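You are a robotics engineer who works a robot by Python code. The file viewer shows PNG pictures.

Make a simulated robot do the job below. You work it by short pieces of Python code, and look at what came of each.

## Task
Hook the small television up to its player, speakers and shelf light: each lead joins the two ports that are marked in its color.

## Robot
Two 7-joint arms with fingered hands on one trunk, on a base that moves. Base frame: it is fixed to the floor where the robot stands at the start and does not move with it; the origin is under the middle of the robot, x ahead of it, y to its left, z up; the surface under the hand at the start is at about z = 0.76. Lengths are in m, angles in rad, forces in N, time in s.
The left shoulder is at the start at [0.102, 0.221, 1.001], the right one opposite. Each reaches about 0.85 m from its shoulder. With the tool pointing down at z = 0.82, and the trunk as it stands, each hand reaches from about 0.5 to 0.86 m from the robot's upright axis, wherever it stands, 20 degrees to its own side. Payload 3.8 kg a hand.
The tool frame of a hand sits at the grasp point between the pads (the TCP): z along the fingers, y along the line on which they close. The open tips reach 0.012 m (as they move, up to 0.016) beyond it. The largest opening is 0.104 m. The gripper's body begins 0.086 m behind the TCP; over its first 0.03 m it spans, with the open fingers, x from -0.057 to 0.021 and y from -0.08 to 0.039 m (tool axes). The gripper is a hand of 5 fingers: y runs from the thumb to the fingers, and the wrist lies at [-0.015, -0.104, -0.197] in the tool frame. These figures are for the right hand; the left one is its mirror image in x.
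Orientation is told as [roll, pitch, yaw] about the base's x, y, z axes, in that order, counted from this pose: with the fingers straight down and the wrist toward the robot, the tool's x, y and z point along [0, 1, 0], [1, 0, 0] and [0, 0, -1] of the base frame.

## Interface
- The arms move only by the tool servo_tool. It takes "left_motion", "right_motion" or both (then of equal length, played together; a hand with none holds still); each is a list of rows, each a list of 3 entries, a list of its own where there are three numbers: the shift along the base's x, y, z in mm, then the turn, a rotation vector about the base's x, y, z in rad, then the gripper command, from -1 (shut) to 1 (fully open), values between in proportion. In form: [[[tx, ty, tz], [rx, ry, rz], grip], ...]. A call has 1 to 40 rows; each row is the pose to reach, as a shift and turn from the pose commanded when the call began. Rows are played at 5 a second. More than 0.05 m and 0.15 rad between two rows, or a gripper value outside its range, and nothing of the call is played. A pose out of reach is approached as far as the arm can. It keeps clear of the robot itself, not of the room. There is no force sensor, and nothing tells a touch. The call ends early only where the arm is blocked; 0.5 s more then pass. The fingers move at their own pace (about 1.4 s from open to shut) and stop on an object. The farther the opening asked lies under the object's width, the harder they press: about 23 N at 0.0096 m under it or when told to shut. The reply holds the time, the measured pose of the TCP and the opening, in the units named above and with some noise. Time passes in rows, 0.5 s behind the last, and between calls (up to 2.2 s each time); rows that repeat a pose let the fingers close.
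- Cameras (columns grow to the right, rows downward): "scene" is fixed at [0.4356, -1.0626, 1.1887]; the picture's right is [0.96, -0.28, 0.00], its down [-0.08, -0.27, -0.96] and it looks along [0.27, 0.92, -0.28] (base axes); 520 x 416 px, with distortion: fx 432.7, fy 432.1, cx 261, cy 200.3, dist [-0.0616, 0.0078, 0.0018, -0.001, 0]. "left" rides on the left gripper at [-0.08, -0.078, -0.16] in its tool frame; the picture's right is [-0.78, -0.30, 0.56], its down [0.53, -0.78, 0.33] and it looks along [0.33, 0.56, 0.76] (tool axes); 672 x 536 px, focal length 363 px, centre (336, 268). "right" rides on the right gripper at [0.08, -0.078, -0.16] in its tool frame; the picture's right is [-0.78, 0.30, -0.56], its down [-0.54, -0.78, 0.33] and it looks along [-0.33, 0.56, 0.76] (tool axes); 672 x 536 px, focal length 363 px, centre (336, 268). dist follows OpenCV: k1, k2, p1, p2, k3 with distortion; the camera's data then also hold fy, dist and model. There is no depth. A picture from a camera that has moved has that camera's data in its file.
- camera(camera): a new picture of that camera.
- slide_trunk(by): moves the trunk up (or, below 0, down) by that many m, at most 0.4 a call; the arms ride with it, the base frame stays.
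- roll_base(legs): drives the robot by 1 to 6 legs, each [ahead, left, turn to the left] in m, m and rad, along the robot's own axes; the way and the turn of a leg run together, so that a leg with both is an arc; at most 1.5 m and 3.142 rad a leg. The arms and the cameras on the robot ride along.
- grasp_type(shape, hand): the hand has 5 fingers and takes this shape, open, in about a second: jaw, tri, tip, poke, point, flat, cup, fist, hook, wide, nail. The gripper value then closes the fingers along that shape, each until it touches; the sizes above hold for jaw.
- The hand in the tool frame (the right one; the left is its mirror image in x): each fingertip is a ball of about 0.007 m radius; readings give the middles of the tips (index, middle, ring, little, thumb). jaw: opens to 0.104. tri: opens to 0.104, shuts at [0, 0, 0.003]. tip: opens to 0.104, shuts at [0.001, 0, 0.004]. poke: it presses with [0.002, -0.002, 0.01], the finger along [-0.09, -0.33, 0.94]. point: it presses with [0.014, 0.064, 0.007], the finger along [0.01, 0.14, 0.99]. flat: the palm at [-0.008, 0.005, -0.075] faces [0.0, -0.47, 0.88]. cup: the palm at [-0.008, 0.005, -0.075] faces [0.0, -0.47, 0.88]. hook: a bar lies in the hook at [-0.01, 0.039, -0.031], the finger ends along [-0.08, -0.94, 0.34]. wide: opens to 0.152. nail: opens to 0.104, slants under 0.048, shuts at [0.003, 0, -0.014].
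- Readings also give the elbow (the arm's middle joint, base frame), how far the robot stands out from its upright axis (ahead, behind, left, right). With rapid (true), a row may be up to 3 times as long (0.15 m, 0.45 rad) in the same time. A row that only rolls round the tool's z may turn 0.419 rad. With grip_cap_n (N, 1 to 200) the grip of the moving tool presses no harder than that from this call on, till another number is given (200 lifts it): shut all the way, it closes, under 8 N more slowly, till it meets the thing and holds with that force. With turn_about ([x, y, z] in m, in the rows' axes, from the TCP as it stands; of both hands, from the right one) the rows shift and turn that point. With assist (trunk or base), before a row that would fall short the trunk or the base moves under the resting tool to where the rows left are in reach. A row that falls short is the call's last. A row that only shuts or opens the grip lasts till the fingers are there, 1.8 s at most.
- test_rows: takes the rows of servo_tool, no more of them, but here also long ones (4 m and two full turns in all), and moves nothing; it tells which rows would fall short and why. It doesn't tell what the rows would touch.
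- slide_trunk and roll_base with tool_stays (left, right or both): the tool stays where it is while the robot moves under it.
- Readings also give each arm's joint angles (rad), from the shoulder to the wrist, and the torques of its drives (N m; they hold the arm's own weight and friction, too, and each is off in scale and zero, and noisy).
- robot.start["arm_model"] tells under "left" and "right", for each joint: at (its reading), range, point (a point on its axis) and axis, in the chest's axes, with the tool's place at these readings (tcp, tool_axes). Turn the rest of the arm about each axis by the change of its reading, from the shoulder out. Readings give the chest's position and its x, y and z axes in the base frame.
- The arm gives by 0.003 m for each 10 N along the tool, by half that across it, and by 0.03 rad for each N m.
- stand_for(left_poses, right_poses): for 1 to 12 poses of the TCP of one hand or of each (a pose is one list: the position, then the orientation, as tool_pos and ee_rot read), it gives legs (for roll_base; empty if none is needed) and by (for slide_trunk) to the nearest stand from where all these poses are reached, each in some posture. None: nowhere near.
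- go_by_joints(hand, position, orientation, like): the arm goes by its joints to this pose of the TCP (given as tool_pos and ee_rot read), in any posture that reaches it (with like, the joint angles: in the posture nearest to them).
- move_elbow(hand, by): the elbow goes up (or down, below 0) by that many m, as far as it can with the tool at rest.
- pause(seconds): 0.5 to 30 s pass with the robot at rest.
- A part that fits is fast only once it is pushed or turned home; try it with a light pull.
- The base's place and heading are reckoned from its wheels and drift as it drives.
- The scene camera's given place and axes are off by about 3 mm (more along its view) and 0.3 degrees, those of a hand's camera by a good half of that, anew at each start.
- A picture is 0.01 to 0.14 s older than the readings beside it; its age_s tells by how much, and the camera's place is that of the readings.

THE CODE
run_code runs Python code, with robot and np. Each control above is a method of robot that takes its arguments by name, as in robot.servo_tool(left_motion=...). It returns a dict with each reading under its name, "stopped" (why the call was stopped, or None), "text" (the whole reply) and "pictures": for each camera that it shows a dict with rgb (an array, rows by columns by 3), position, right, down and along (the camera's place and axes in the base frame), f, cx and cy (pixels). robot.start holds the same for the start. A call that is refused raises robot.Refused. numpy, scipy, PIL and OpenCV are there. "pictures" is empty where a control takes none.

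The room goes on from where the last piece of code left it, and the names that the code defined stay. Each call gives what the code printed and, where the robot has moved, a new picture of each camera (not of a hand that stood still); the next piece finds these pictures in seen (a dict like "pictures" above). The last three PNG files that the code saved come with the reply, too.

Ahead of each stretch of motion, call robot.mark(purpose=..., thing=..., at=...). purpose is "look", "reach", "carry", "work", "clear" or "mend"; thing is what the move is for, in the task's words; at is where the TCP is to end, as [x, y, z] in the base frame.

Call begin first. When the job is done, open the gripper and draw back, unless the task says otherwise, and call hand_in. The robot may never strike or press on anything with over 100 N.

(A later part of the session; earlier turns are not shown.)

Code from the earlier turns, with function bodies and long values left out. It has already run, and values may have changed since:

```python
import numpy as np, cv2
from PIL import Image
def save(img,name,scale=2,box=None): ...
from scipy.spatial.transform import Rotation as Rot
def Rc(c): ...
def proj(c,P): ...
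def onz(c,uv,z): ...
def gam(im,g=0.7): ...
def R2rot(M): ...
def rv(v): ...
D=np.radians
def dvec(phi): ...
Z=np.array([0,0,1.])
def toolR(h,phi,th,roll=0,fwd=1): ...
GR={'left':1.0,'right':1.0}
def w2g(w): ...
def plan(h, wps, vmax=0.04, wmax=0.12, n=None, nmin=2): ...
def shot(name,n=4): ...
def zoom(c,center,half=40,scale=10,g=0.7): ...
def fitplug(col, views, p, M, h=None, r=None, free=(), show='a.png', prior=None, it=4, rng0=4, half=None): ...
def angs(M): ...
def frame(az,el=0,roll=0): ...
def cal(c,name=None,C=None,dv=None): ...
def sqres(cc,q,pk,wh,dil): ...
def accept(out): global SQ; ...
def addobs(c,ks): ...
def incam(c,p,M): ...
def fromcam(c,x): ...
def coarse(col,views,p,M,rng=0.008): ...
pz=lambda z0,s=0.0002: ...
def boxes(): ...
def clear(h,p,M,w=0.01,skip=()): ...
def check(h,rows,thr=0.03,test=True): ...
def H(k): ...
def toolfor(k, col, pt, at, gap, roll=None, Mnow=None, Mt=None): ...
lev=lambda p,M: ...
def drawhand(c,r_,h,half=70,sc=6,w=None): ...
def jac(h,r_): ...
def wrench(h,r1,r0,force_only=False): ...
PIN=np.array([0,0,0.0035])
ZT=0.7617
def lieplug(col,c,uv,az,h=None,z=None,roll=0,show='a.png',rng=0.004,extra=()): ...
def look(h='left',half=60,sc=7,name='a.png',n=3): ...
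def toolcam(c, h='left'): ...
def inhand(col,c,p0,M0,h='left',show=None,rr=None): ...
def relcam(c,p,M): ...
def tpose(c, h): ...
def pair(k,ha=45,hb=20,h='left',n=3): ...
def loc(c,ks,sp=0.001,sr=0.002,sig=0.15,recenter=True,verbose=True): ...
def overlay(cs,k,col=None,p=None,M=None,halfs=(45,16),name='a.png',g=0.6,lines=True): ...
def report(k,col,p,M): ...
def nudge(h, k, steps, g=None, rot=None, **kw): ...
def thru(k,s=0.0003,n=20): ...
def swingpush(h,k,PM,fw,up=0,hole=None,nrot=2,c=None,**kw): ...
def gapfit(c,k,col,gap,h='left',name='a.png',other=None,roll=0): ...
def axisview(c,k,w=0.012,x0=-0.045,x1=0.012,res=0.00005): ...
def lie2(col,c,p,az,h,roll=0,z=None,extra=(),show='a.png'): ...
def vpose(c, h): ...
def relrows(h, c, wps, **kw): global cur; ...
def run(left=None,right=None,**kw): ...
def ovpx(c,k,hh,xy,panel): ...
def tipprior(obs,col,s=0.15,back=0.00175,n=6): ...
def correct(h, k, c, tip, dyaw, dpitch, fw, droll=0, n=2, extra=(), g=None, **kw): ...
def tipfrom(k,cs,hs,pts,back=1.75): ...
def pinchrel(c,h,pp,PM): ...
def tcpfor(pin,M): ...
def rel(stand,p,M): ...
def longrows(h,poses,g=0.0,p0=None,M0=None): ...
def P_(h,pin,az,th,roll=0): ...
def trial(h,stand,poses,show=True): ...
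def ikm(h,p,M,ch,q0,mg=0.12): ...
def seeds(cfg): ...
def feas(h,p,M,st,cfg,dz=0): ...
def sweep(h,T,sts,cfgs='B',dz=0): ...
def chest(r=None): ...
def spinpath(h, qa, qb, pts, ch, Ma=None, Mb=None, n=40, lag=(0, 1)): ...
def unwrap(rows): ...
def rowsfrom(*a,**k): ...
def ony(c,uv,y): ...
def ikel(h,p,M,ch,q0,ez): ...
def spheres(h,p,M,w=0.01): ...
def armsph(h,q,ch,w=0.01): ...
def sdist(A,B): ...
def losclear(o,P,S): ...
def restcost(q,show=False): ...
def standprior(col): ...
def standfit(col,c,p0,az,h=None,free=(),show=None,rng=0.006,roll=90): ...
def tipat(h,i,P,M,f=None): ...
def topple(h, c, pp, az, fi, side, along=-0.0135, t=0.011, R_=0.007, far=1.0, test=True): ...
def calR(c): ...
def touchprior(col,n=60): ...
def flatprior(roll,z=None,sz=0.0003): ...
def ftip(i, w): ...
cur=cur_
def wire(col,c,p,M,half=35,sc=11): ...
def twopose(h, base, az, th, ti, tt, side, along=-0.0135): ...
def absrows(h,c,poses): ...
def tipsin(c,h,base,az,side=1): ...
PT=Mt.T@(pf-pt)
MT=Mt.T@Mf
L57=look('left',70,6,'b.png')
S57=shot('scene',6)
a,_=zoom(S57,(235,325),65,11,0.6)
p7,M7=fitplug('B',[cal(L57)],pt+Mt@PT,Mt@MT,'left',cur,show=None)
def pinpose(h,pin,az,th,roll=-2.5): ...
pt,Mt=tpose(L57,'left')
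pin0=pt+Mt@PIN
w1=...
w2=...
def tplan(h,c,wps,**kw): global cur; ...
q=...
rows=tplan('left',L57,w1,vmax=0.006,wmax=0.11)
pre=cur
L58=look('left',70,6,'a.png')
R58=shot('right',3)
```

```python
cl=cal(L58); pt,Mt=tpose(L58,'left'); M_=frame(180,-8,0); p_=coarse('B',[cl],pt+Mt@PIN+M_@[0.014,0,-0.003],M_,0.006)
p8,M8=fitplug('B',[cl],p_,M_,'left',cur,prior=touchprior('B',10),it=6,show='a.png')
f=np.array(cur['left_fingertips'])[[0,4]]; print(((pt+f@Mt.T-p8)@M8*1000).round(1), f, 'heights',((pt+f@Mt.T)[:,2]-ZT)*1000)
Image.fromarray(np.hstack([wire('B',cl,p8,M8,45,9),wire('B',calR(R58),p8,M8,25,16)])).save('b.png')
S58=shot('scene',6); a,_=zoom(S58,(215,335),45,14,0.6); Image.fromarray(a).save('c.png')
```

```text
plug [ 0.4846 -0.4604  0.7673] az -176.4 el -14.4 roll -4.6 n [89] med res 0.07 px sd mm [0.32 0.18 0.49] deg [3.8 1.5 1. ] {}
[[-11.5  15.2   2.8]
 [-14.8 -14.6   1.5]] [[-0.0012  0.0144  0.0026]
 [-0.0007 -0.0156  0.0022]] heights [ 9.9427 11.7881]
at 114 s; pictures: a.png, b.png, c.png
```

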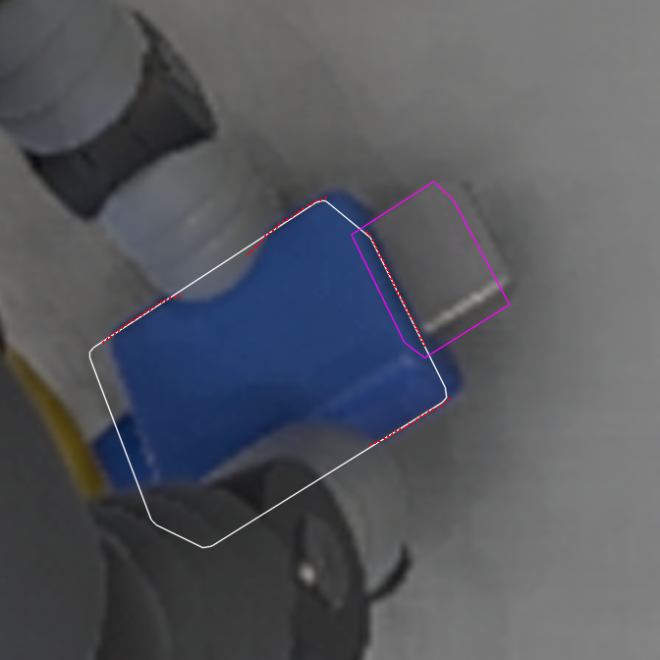

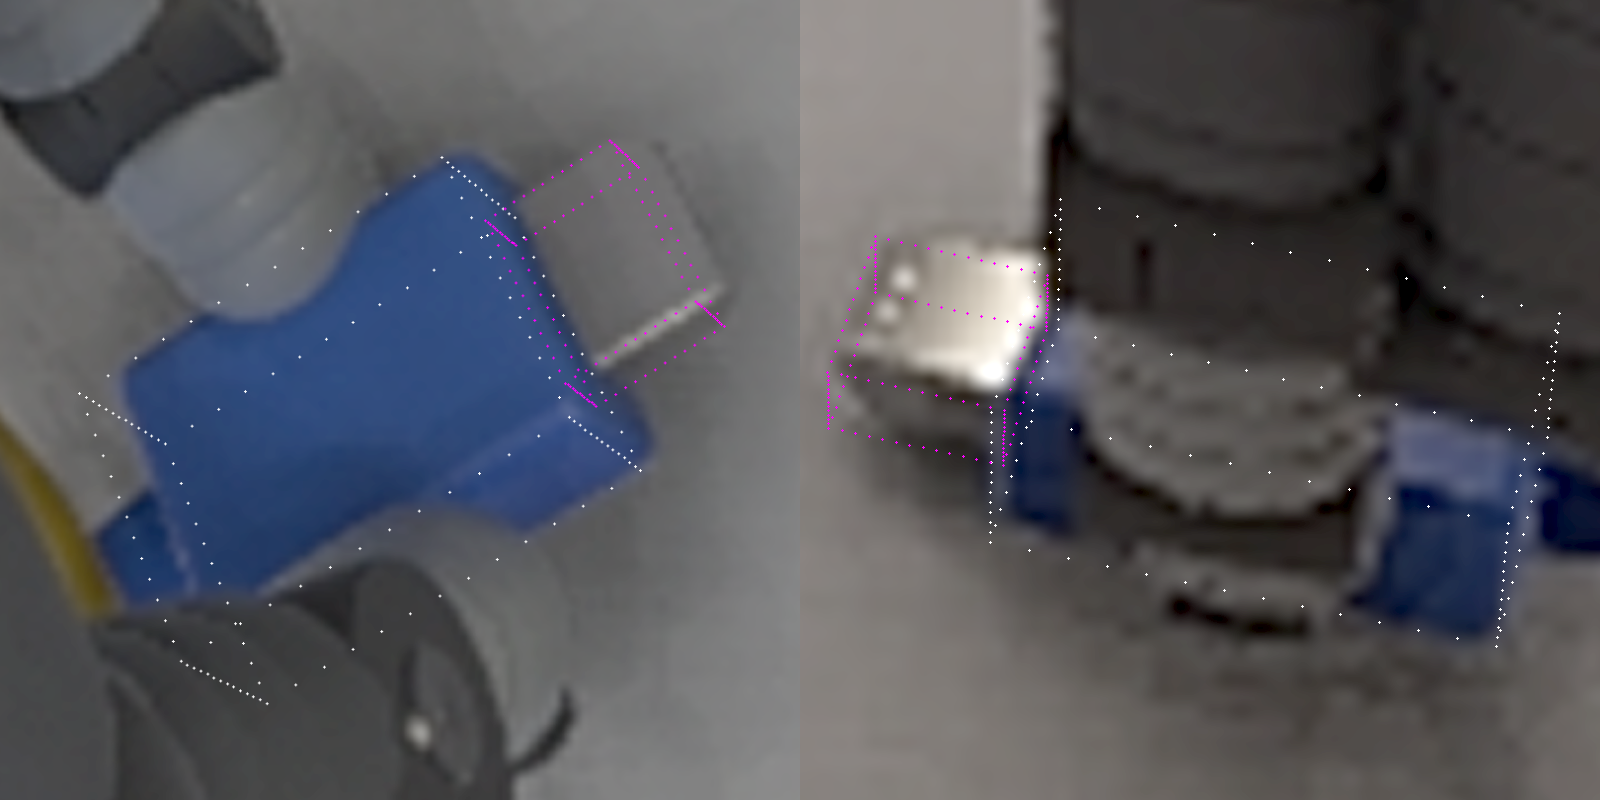

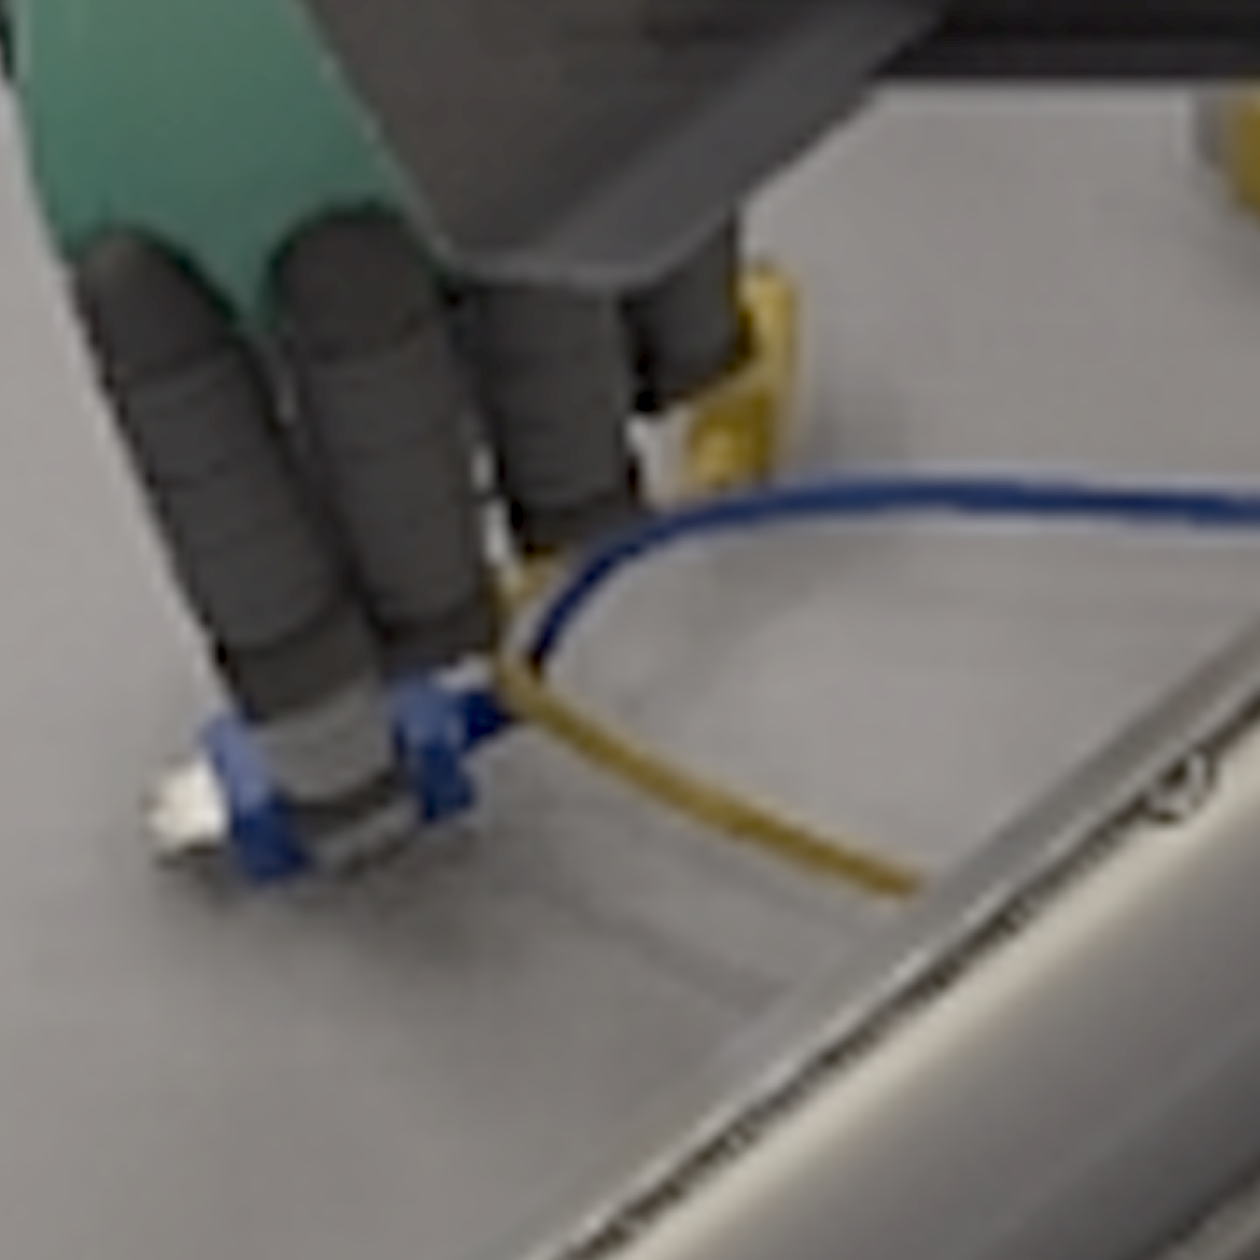

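```python
w2=[pinpose('left',(0.495,-0.461,ZT+0.023),179,15)+(None,),pinpose('left',(0.487,-0.460,ZT+0.031),178,44)+(None,),pinpose('left',(0.46,-0.455,ZT+0.032),176,47)+(None,),pinpose('left',(0.42,-0.44,ZT+0.032),171,45)+(None,)]
rows=tplan('left',L58,w2,vmax=0.018,wmax=0.13); check('left',rows)
q=np.array(cur['left_joint angles'])
for p,M,_ in w2:
    q,e=ikm('left',p,M,chest(),q,0.02); print(q.round(2),round(e,4))
```

```text
13 rows; clearance {'table': (0.0052, 'part', 6, 'row', 0)}
['every row is in reach']
[ 1.88  0.36 -1.6   1.55 -1.11  1.07  2.71] 0.0
[ 1.76  0.18 -1.57  1.11 -0.75  1.42  2.64] 0.0
[ 1.76  0.22 -1.58  1.21 -0.72  1.41  2.67] 0.0
[ 1.77  0.31 -1.6   1.42 -0.74  1.37  2.68] 0.0
at 114 s; pictures: scene
```

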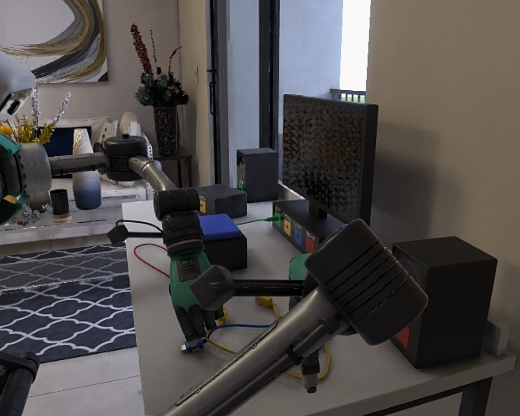

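```python
robot.mark(purpose='mend',thing='blue lead, drawn out from under the yellow cord',at=[float(x) for x in w2[-1][0]])
run(left=rows); L59=look('left',70,6,'a.png'); R59=shot('right',3); save(gam(R59['rgb'],0.6),'c.png',3,(30,40,440,420))
S59=shot('scene',6); a,_=zoom(S59,(205,325),80,8,0.6); Image.fromarray(a).save('b.png')
```

```text
t 116.9 stopped None
left [ 0.4233 -0.4417  0.7958] [-0.781  0.045 -1.724] w 0.0172 q [ 1.69  0.3  -1.49  1.42 -0.85  1.41  2.73] tau [14.   -1.27  7.66  0.58  1.05  0.04  0.02]
["left joints allow a turn about the tool's z of: [1.047, -0.873]"]
 meas-cmd [-1.3  1.8 -1.2  4.   3.7  9.2]
at 117 s; pictures: scene, left, a.png, c.png, b.png
```

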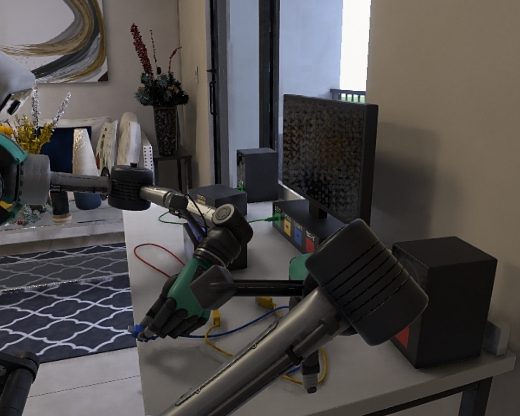

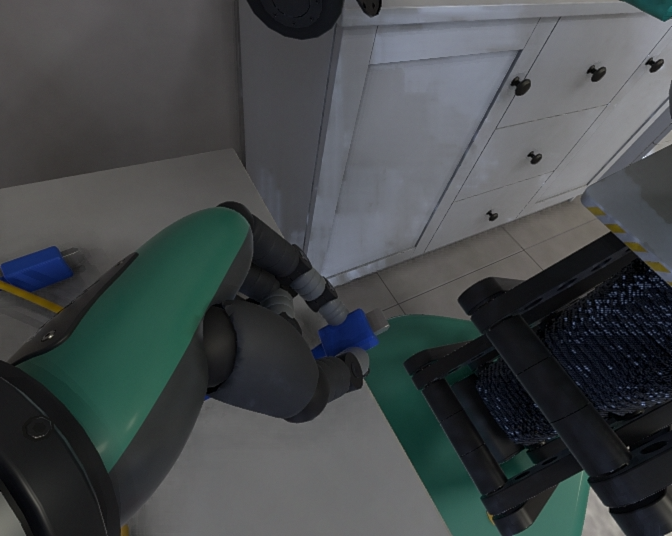

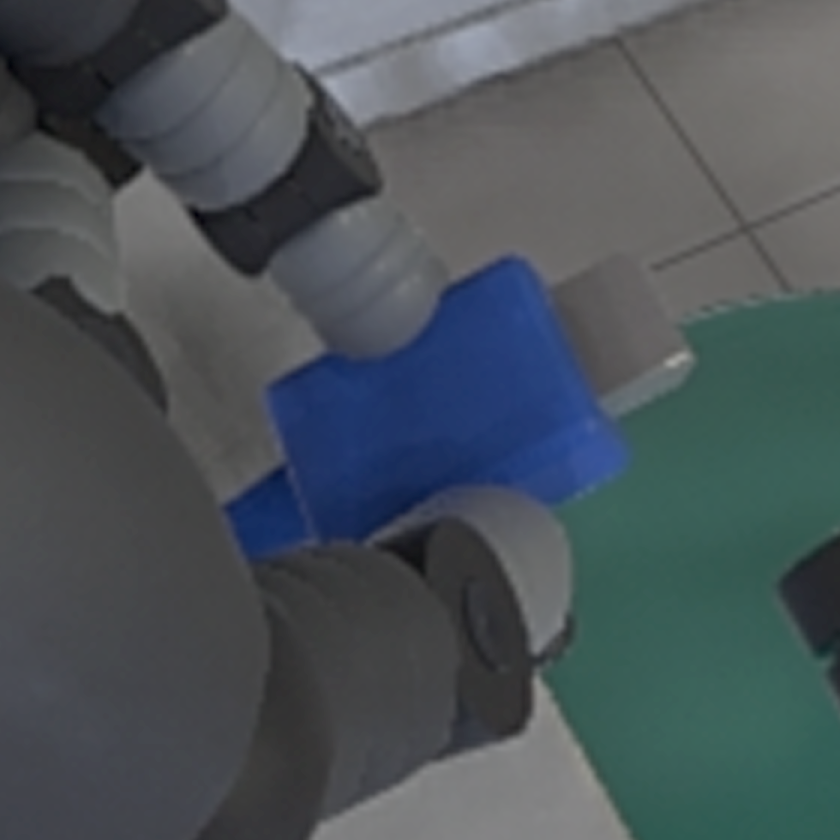

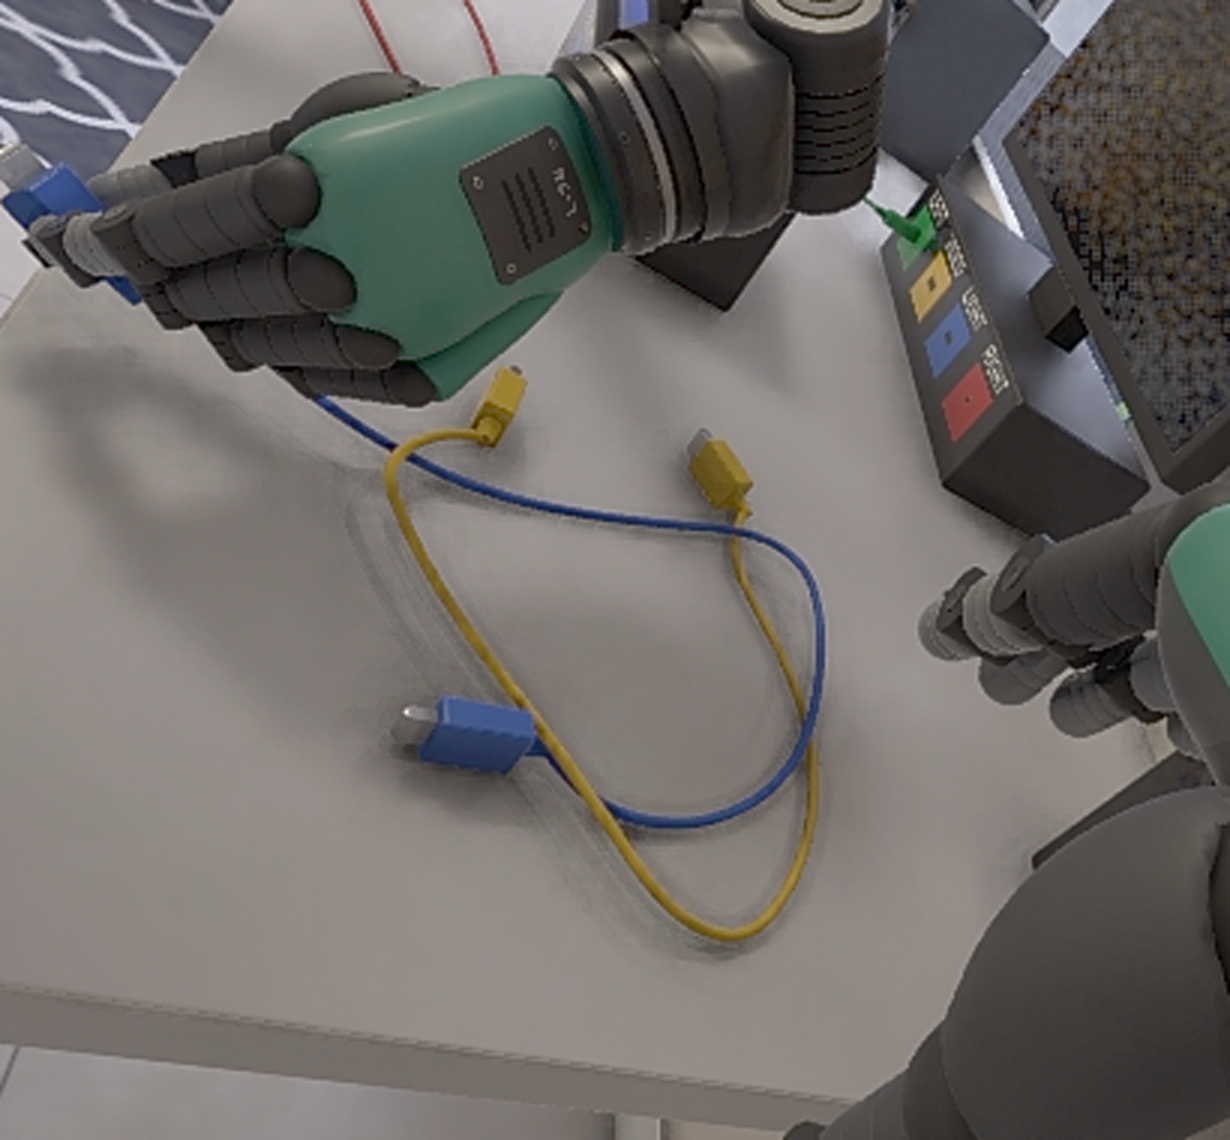

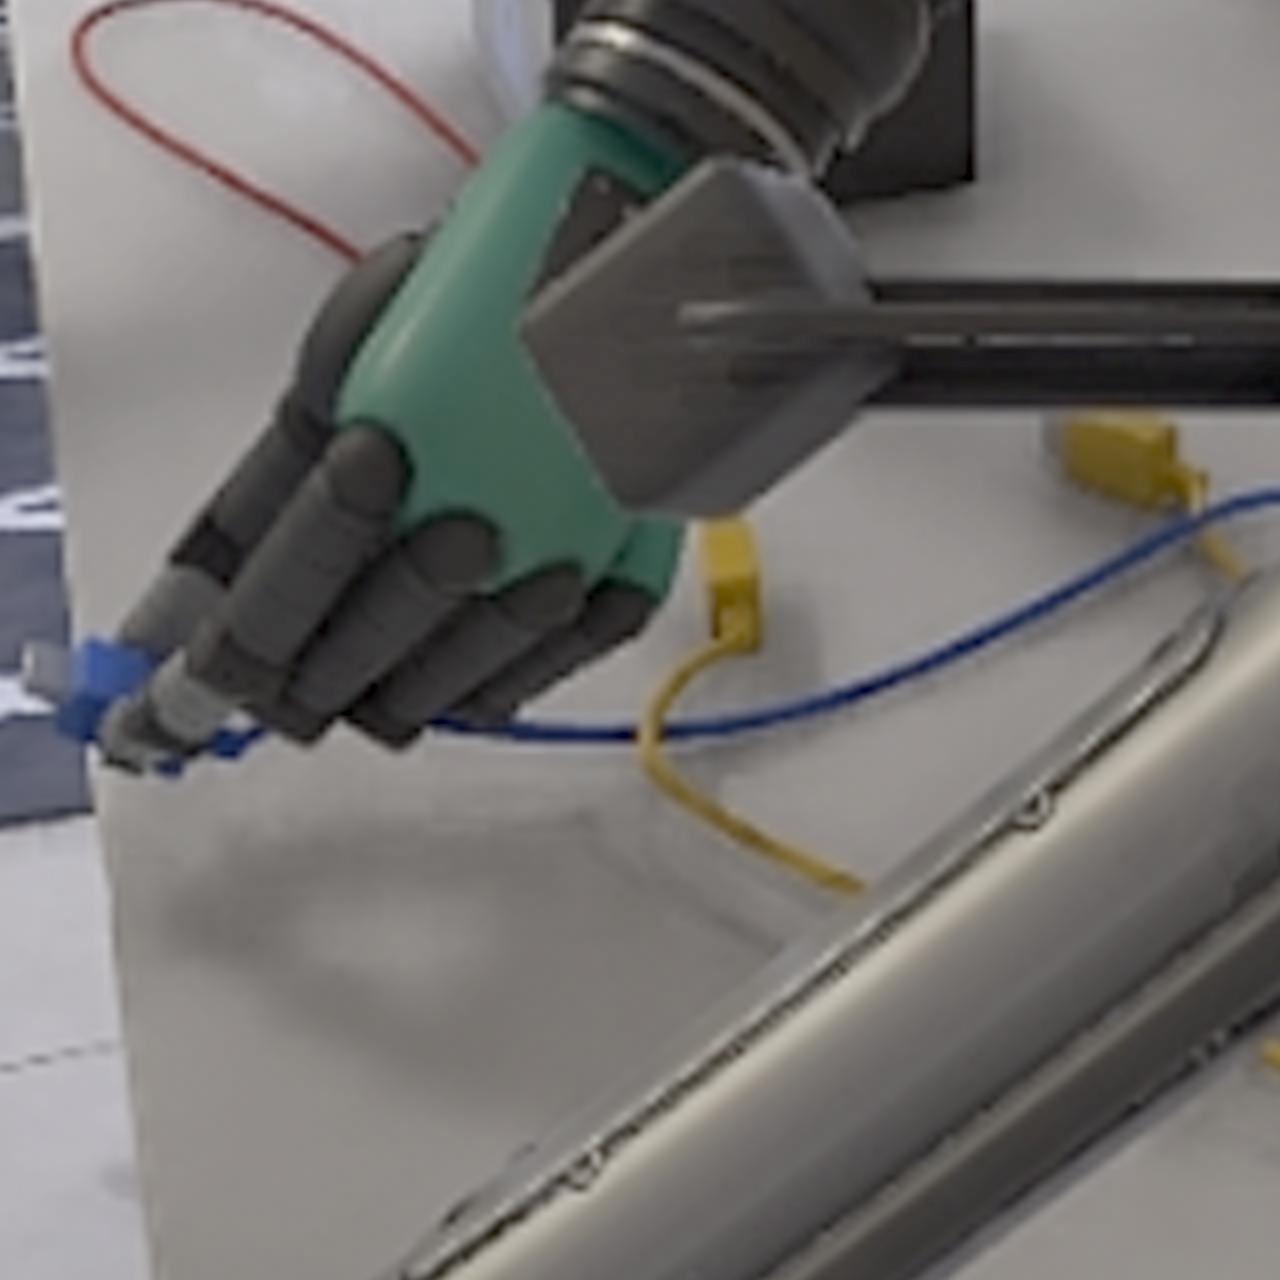

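```python
pt,Mt=tpose(L59,'left'); q0=np.array(cur['left_joint angles'])
for th in (28,32,36):
    pl=pinpose('left',(0.495,-0.13,0.803),2.7,th); pl2=pinpose('left',(0.519,-0.129,0.803),2.7,th)
    q3,e3=ikm('left',*pl,chest(),np.array([2.2,0.8,-1.9,2.2,-2,1.85,0]),0.02)
    path2=spinpath('left',q0,q3,[pt,(0.43,-0.38,0.86),(0.44,-0.28,0.88),(0.46,-0.18,0.85),pl[0]],chest(),Mt,pl[1])
    print(th,q3.round(2),round(e3,4),robot.test_rows(left_motion=unwrap(longrows('left',path2[3::4]+[pl2],-1)))['text'].split('\n')[0][:200])
cl=cal(L59); p9,M9=fitplug('B',[cl],pt+Mt@(tpose(L58,'left')[1].T@(p8-tpose(L58,'left')[0]))+Mt@[-0.002,0,0],Mt@tpose(L58,'left')[1].T@M8,'left',cur,it=6,show='a.png')
print('axis in tool',Mt.T@M9[:,0])
```

```text
28 [ 2.28  0.96 -2.02  2.43 -2.01  1.91  0.05] 0.0 every row is in reach
32 [ 2.27  0.96 -2.04  2.46 -2.08  1.92  0.11] 0.0 every row is in reach
36 [ 2.21  0.97 -2.02  2.49 -2.17  1.95  0.16] 0.0 every row is in reach
plug [ 0.4066 -0.4404  0.7976] az 178.0 el 24.6 roll -13.1 n [122] med res 0.11 px sd mm [0.26 0.21 0.71] deg [2.5 1.5 1. ] {}
axis in tool [-0.9378  0.089   0.3357]
at 117 s; pictures: scene, a.png
```

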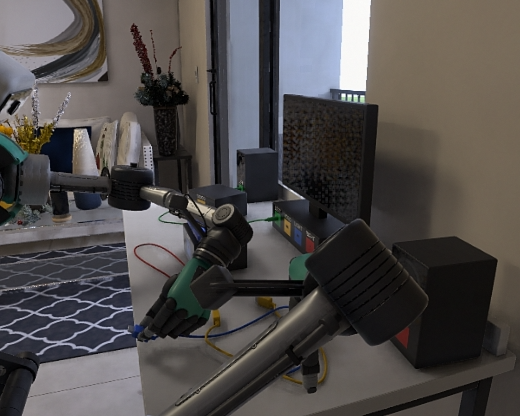

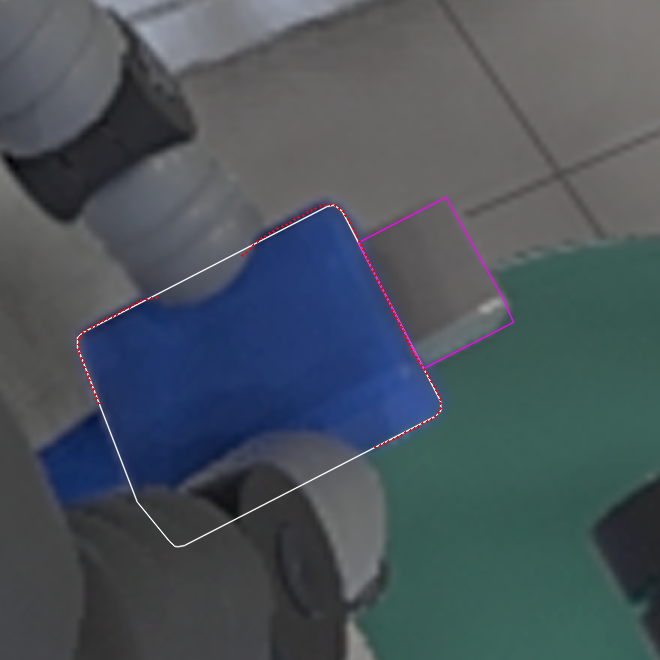

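```python
w3=[pinpose('left',(0.432,-0.425,ZT+0.024),164,38)+(None,),pinpose('left',(0.440,-0.412,ZT+0.015),158,34)+(None,),pinpose('left',(0.4405,-0.411,ZT+0.0105),157,33)+(None,),pinpose('left',(0.4405,-0.411,ZT+0.0085),157,32.5)+(None,)]
rows=tplan('left',L59,w3,vmax=0.007,wmax=0.1); check('left',rows)
robot.mark(purpose='mend',thing='blue plug, levelled in the pinch',at=[float(x) for x in w3[-1][0]])
pre=cur; run(left=rows); L60=look('left',70,6,'a.png'); R60=shot('right',3); save(gam(R60['rgb'],0.6),'c.png',3,(30,40,440,420))
S60=shot('scene',6); a,_=zoom(S60,proj(cal(S60),w3[-1][0]),30,20,0.6); Image.fromarray(a).save('b.png'); print(wrench('left',cur,pre,True))
```

```text
9 rows; clearance {'table': (0.0007, 'part', 6, 'row', 8)}
['every row is in reach']
t 119.0 stopped None
left [ 0.4418 -0.4115  0.7752] [-0.565  0.047 -1.983] w 0.0172 q [ 1.72  0.29 -1.5   1.41 -0.96  1.52  2.45] tau [14.44  0.1   7.57  0.67  0.4  -0.2  -0.03]
["left joints allow a turn about the tool's z of: [0.873, -0.524]"]
 meas-cmd [-1.3  1.9  0.9  4.  -1.2 -1.1]
[-2.3329 -0.0567  1.528 ]
at 119 s; pictures: scene, left, a.png, c.png, b.png
```

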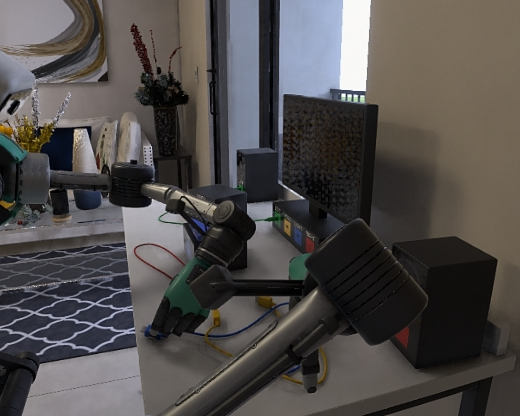

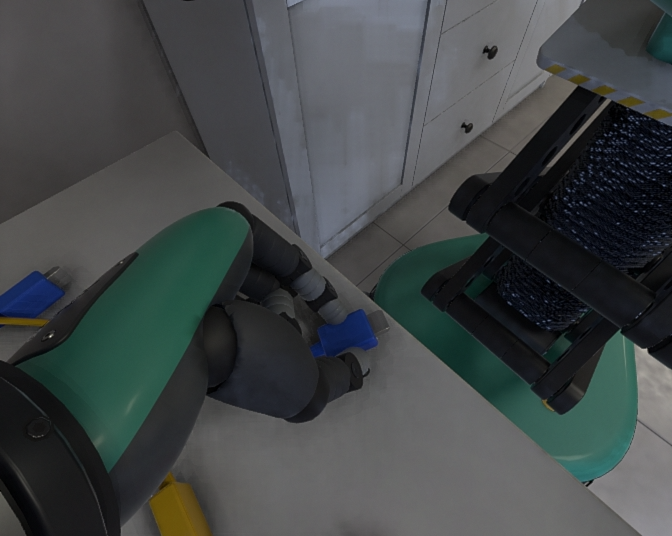

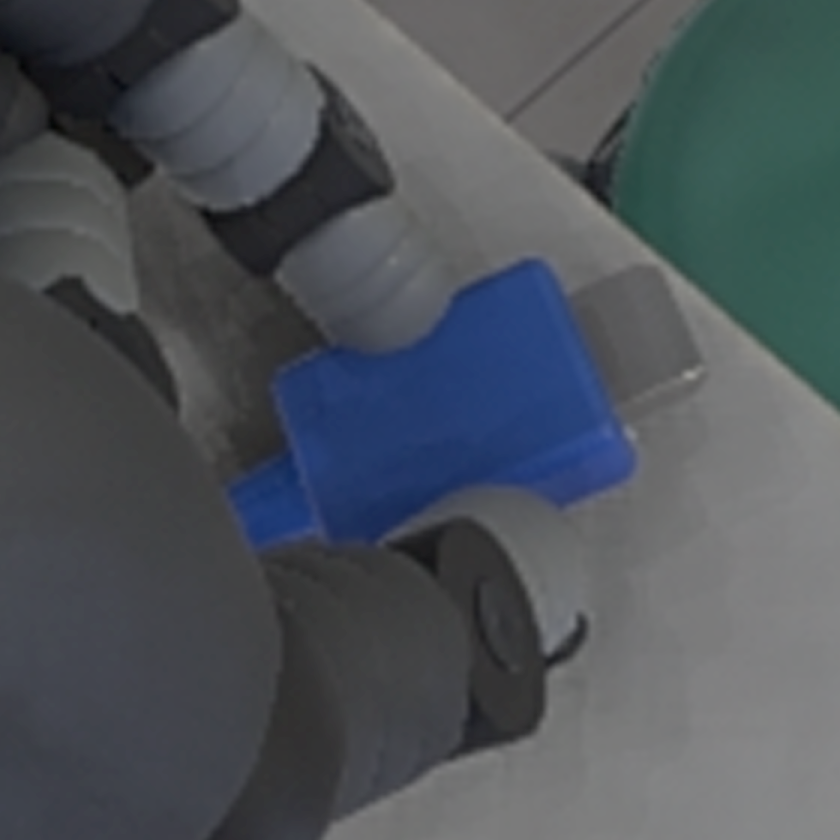

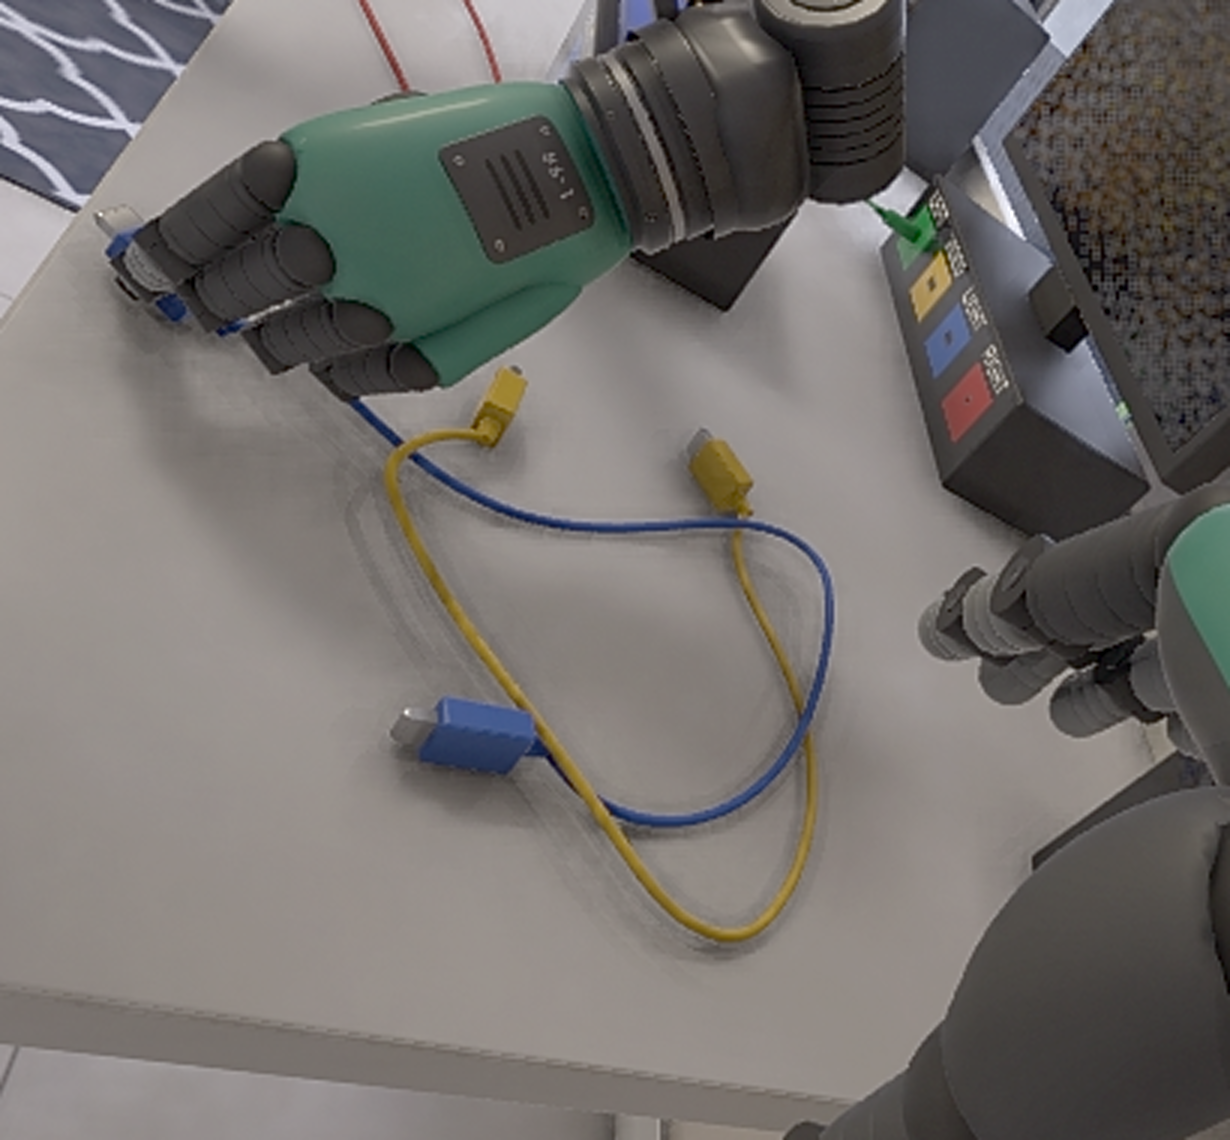

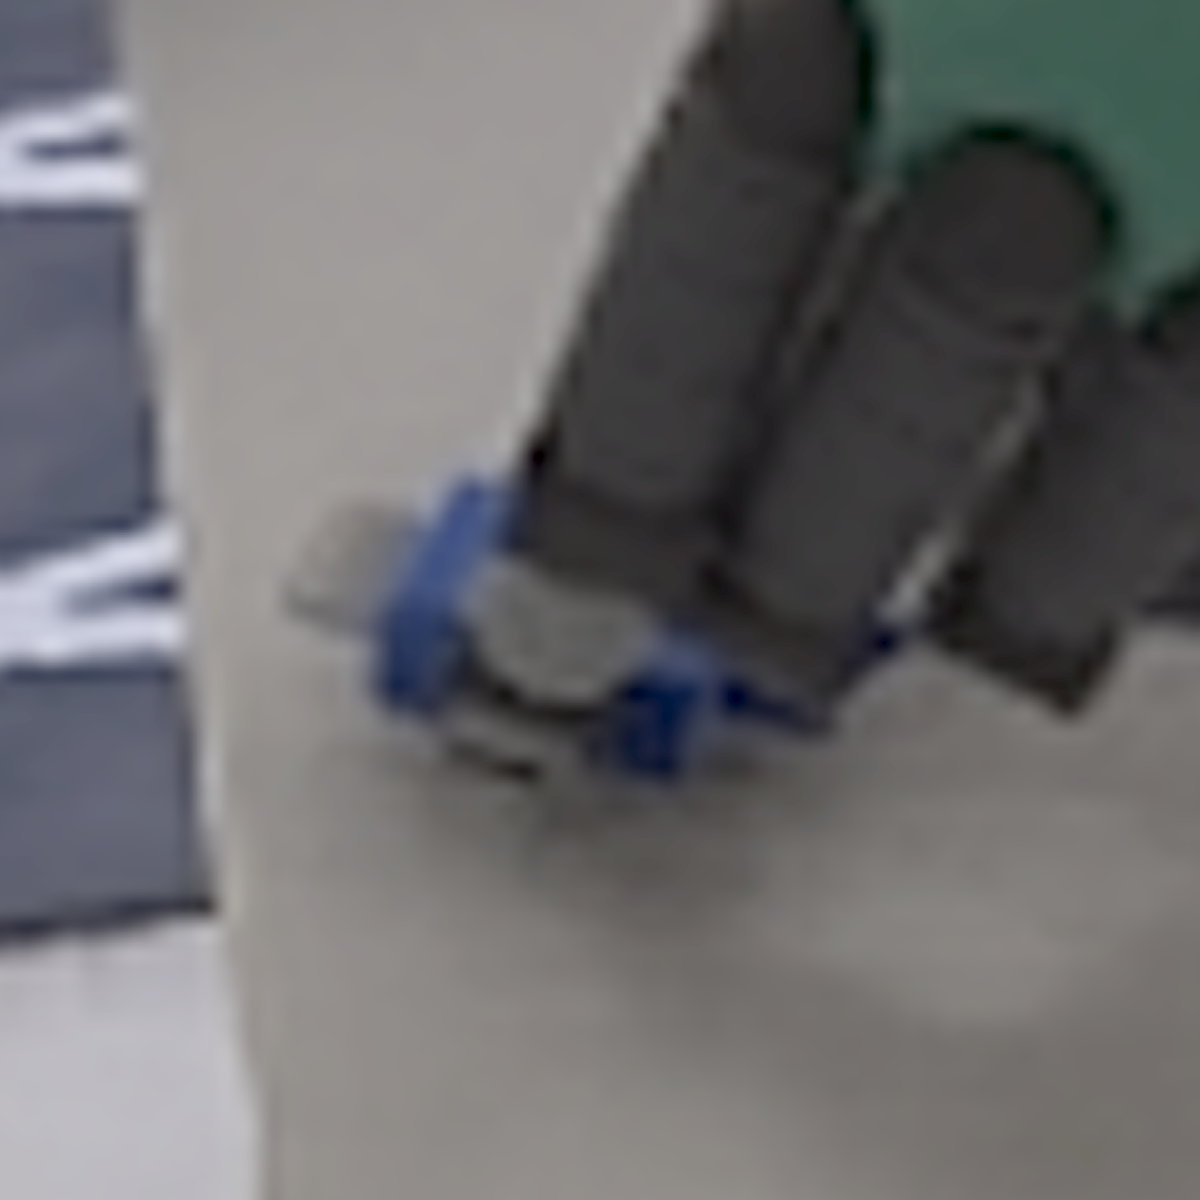

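```python
pt,Mt=tpose(L60,'left'); f=np.array(cur['left_fingertips'])[[0,4]]; hts=((pt+f@Mt.T)[:,2]-ZT)*1000; print(hts)
dz=8.0-hts.mean(); t_=[0,0,float(dz)]
rows=[[[0,0,0],[0,0,0],w2g(0.0225)],[t_,[0,0,0],w2g(0.0225)]]
pre=cur; run(left=rows); L61=look('left',70,6,'a.png')
S61=shot('scene',6); a,_=zoom(S61,proj(cal(S61),w3[-1][0]),30,20,0.6); Image.fromarray(a).save('c.png')
pt,Mt=tpose(L61,'left'); M_=frame(160,0,0); p_=coarse('B',[cal(L61)],np.r_[(pt+Mt@PIN+dvec(160)*0.014)[:2],ZT+0.0053],M_,0.005)
pf,Mf=fitplug('B',[cal(L61)],p_,M_,'left',cur,prior=flatprior(0,ZT+0.0053),it=5,show='b.png')
flat=np.r_[pf[:2],ZT]; az=angs(Mf)[0]; print(tipsin(L61,'left',flat,az))
```

```text
[11.5924 13.0877]
t 120.6 stopped None
left [ 0.4415 -0.4112  0.7724] [-0.566  0.043 -1.981] w 0.024 q [ 1.71  0.29 -1.5   1.4  -0.96  1.52  2.44] tau [13.35  0.11  6.2   0.43 -0.25 -0.06 -0.17]
["left joints allow a turn about the tool's z of: [0.873, -0.524]"]
 meas-cmd [-1.6  2.2  2.5  0.8  1.3  0.9]
plug [ 0.4245 -0.4065  0.767 ] az 157.4 el -0.2 roll -0.1 n [159] med res 0.04 px sd mm [0.07 0.08 0.06] deg [0.2 0.2 0.3] {}
[[-15.   14.8   7.4]
 [-15.7 -20.7   8. ]]
at 121 s; pictures: scene, left, a.png, c.png, b.png
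```

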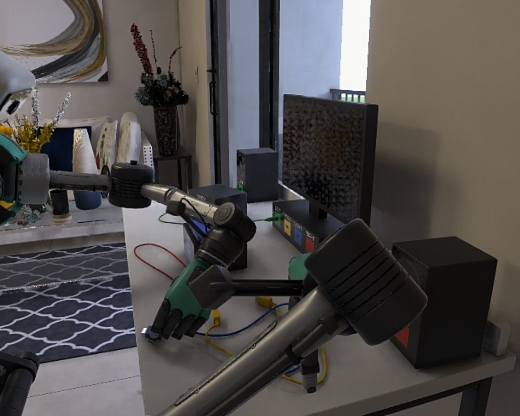

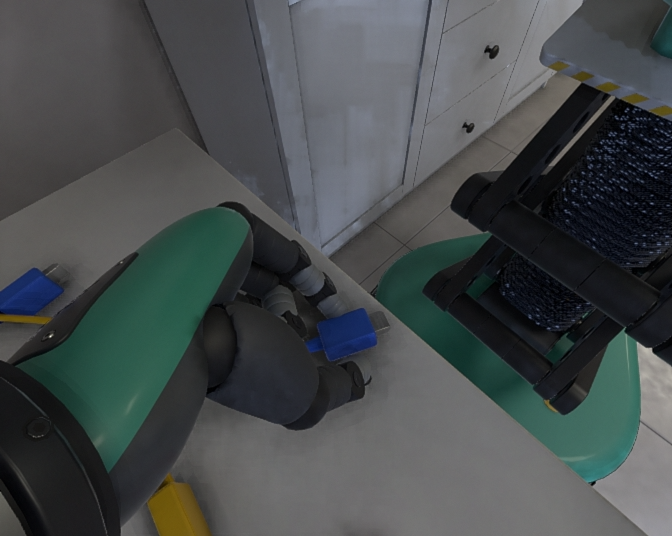

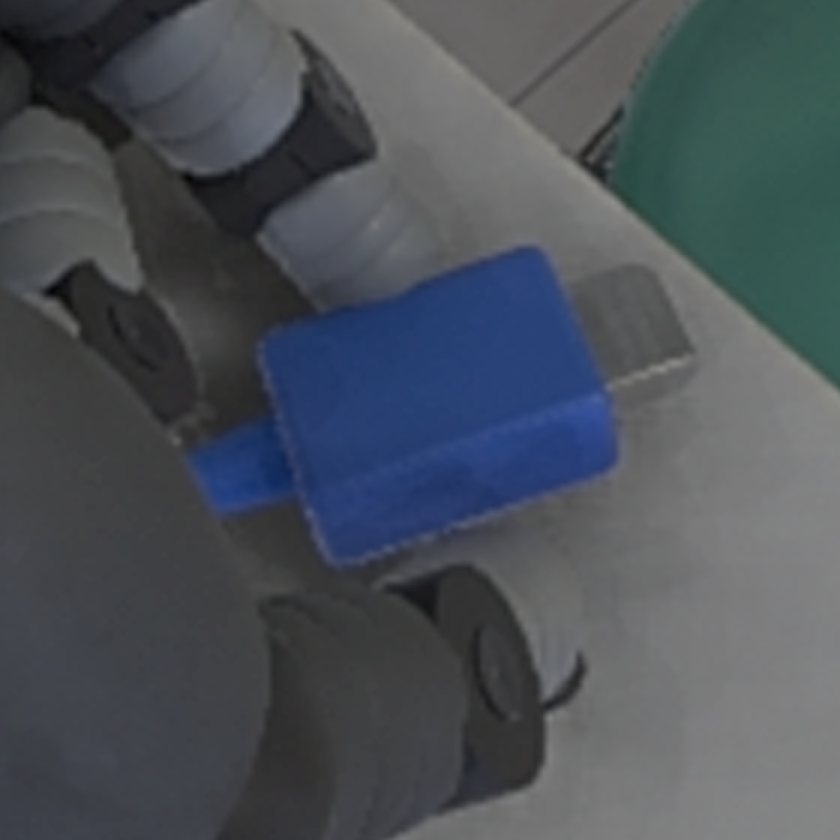

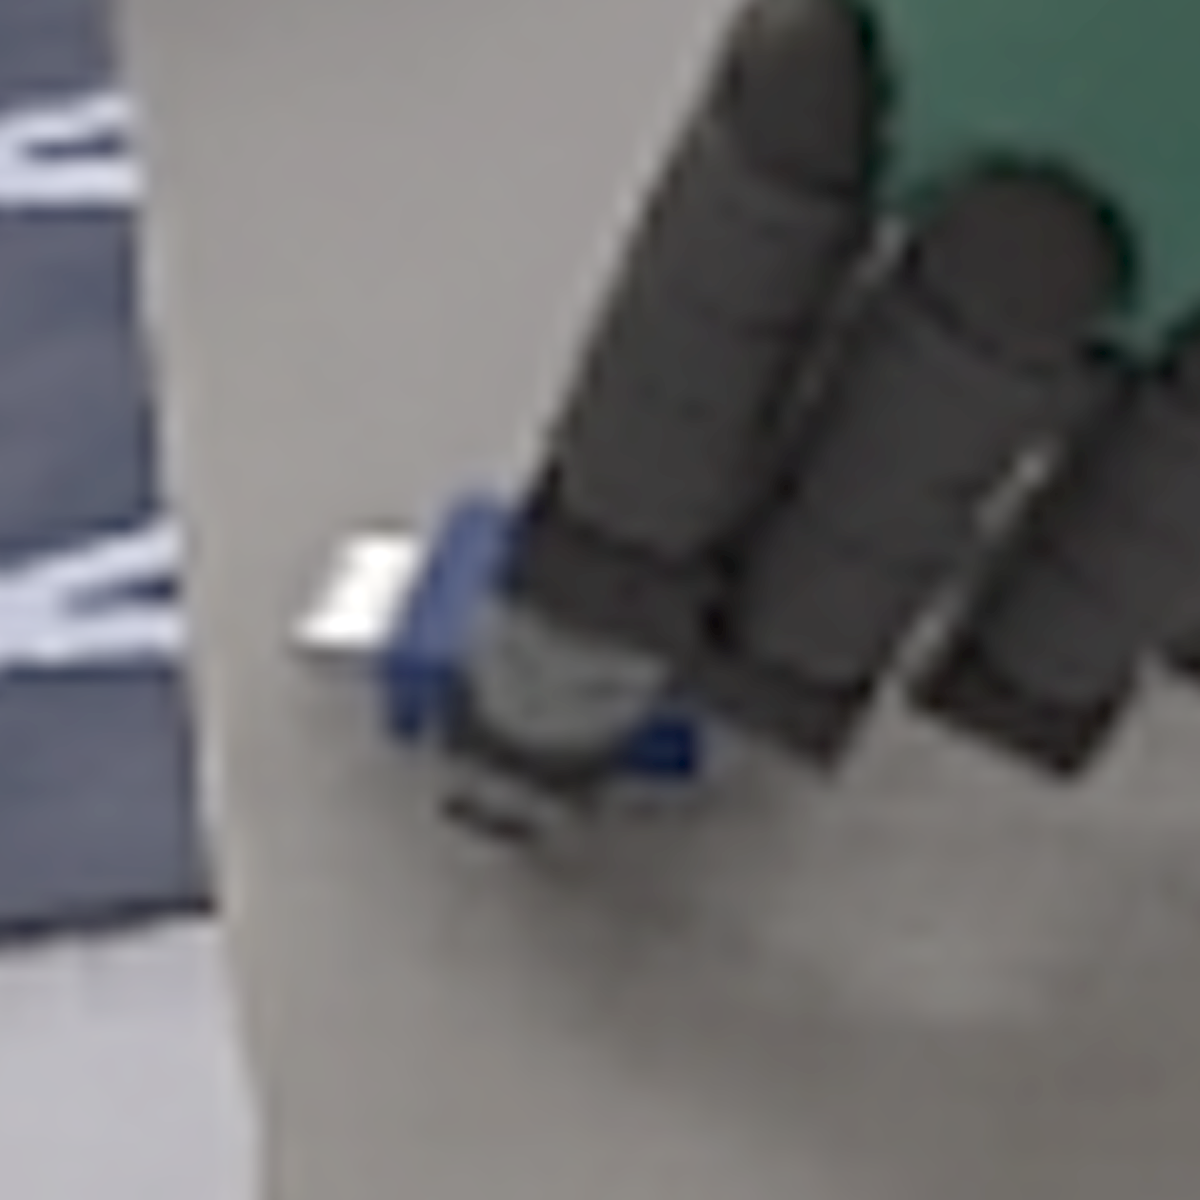

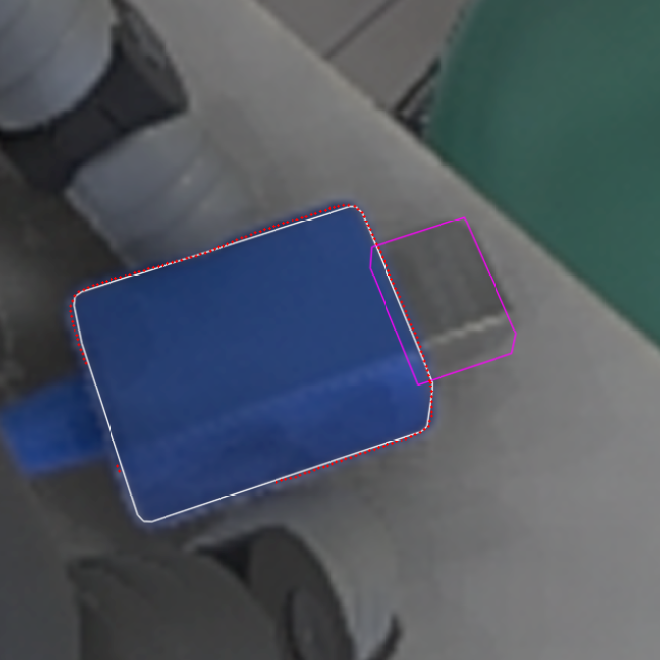

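```python
def rollabout(h,c,P,d,ang,shift=(0,0,0)):
    p,M=tpose(c,h); w=d*D(ang); o=P-p; return [float(a) for a in (o-rv(w)@o)*1000+np.array(shift)],[float(a) for a in w]
pt,Mt=tpose(L61,'left'); Pi=pt+Mt@np.array(cur['left_fingertips'][0]); d=dvec(157.4); u=dvec(157.4+90)
t1,w1_=rollabout('left',L61,Pi,d,-10,Z*2.6)
t2,w2_=rollabout('left',L61,Pi,d,-5,Z*2.0-u*0.8); t3,w3_=rollabout('left',L61,Pi,d,0.5,Z*1.2-u*1.2)
rows=[[t1,w1_,GR['left']],[t1,w1_,w2g(0.018)],[t1,w1_,-1],[t2,w2_,-1],[t3,w3_,-1]]
check('left',rows)
pre=cur; run(left=rows,grip_cap_n=3); L62=look('left',70,6,'a.png')
S62=shot('scene',6); a,_=zoom(S62,proj(cal(S62),w3[-1][0]),30,20,0.6); Image.fromarray(a).save('c.png')
pt,Mt=tpose(L62,'left'); M_=frame(158,0,0); p_=coarse('B',[cal(L62)],np.r_[(pt+Mt@PIN+dvec(158)*0.014)[:2],ZT+0.0053],M_,0.005)
pf,Mf=fitplug('B',[cal(L62)],p_,M_,'left',cur,prior=flatprior(0,ZT+0.0053),it=5,show='b.png')
flat=np.r_[pf[:2],ZT]; az=angs(Mf)[0]; print(tipsin(L62,'left',flat,az))
```

```text
5 rows; clearance {'table': (0.0011, 'part', 6, 'row', 4)}
['every row is in reach']
Traceback (most recent call last):
  File "code135", line 8, in <module>
    pre=cur; run(left=rows,grip_cap_n=3); L62=look('left',70,6,'a.png')
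             ~~~^^^^^^^^^^^^^^^^^^^^^^^^
  File "code66", line 6, in run
    r=_run(left,right,**kw)
  File "code10", line 39, in run
    r=robot.servo_tool(**a,**kw); cur=r; LOG.append(r)
Refused: row 1 steps farther than a row can; nothing moved
at 121 s; pictures: scene
```

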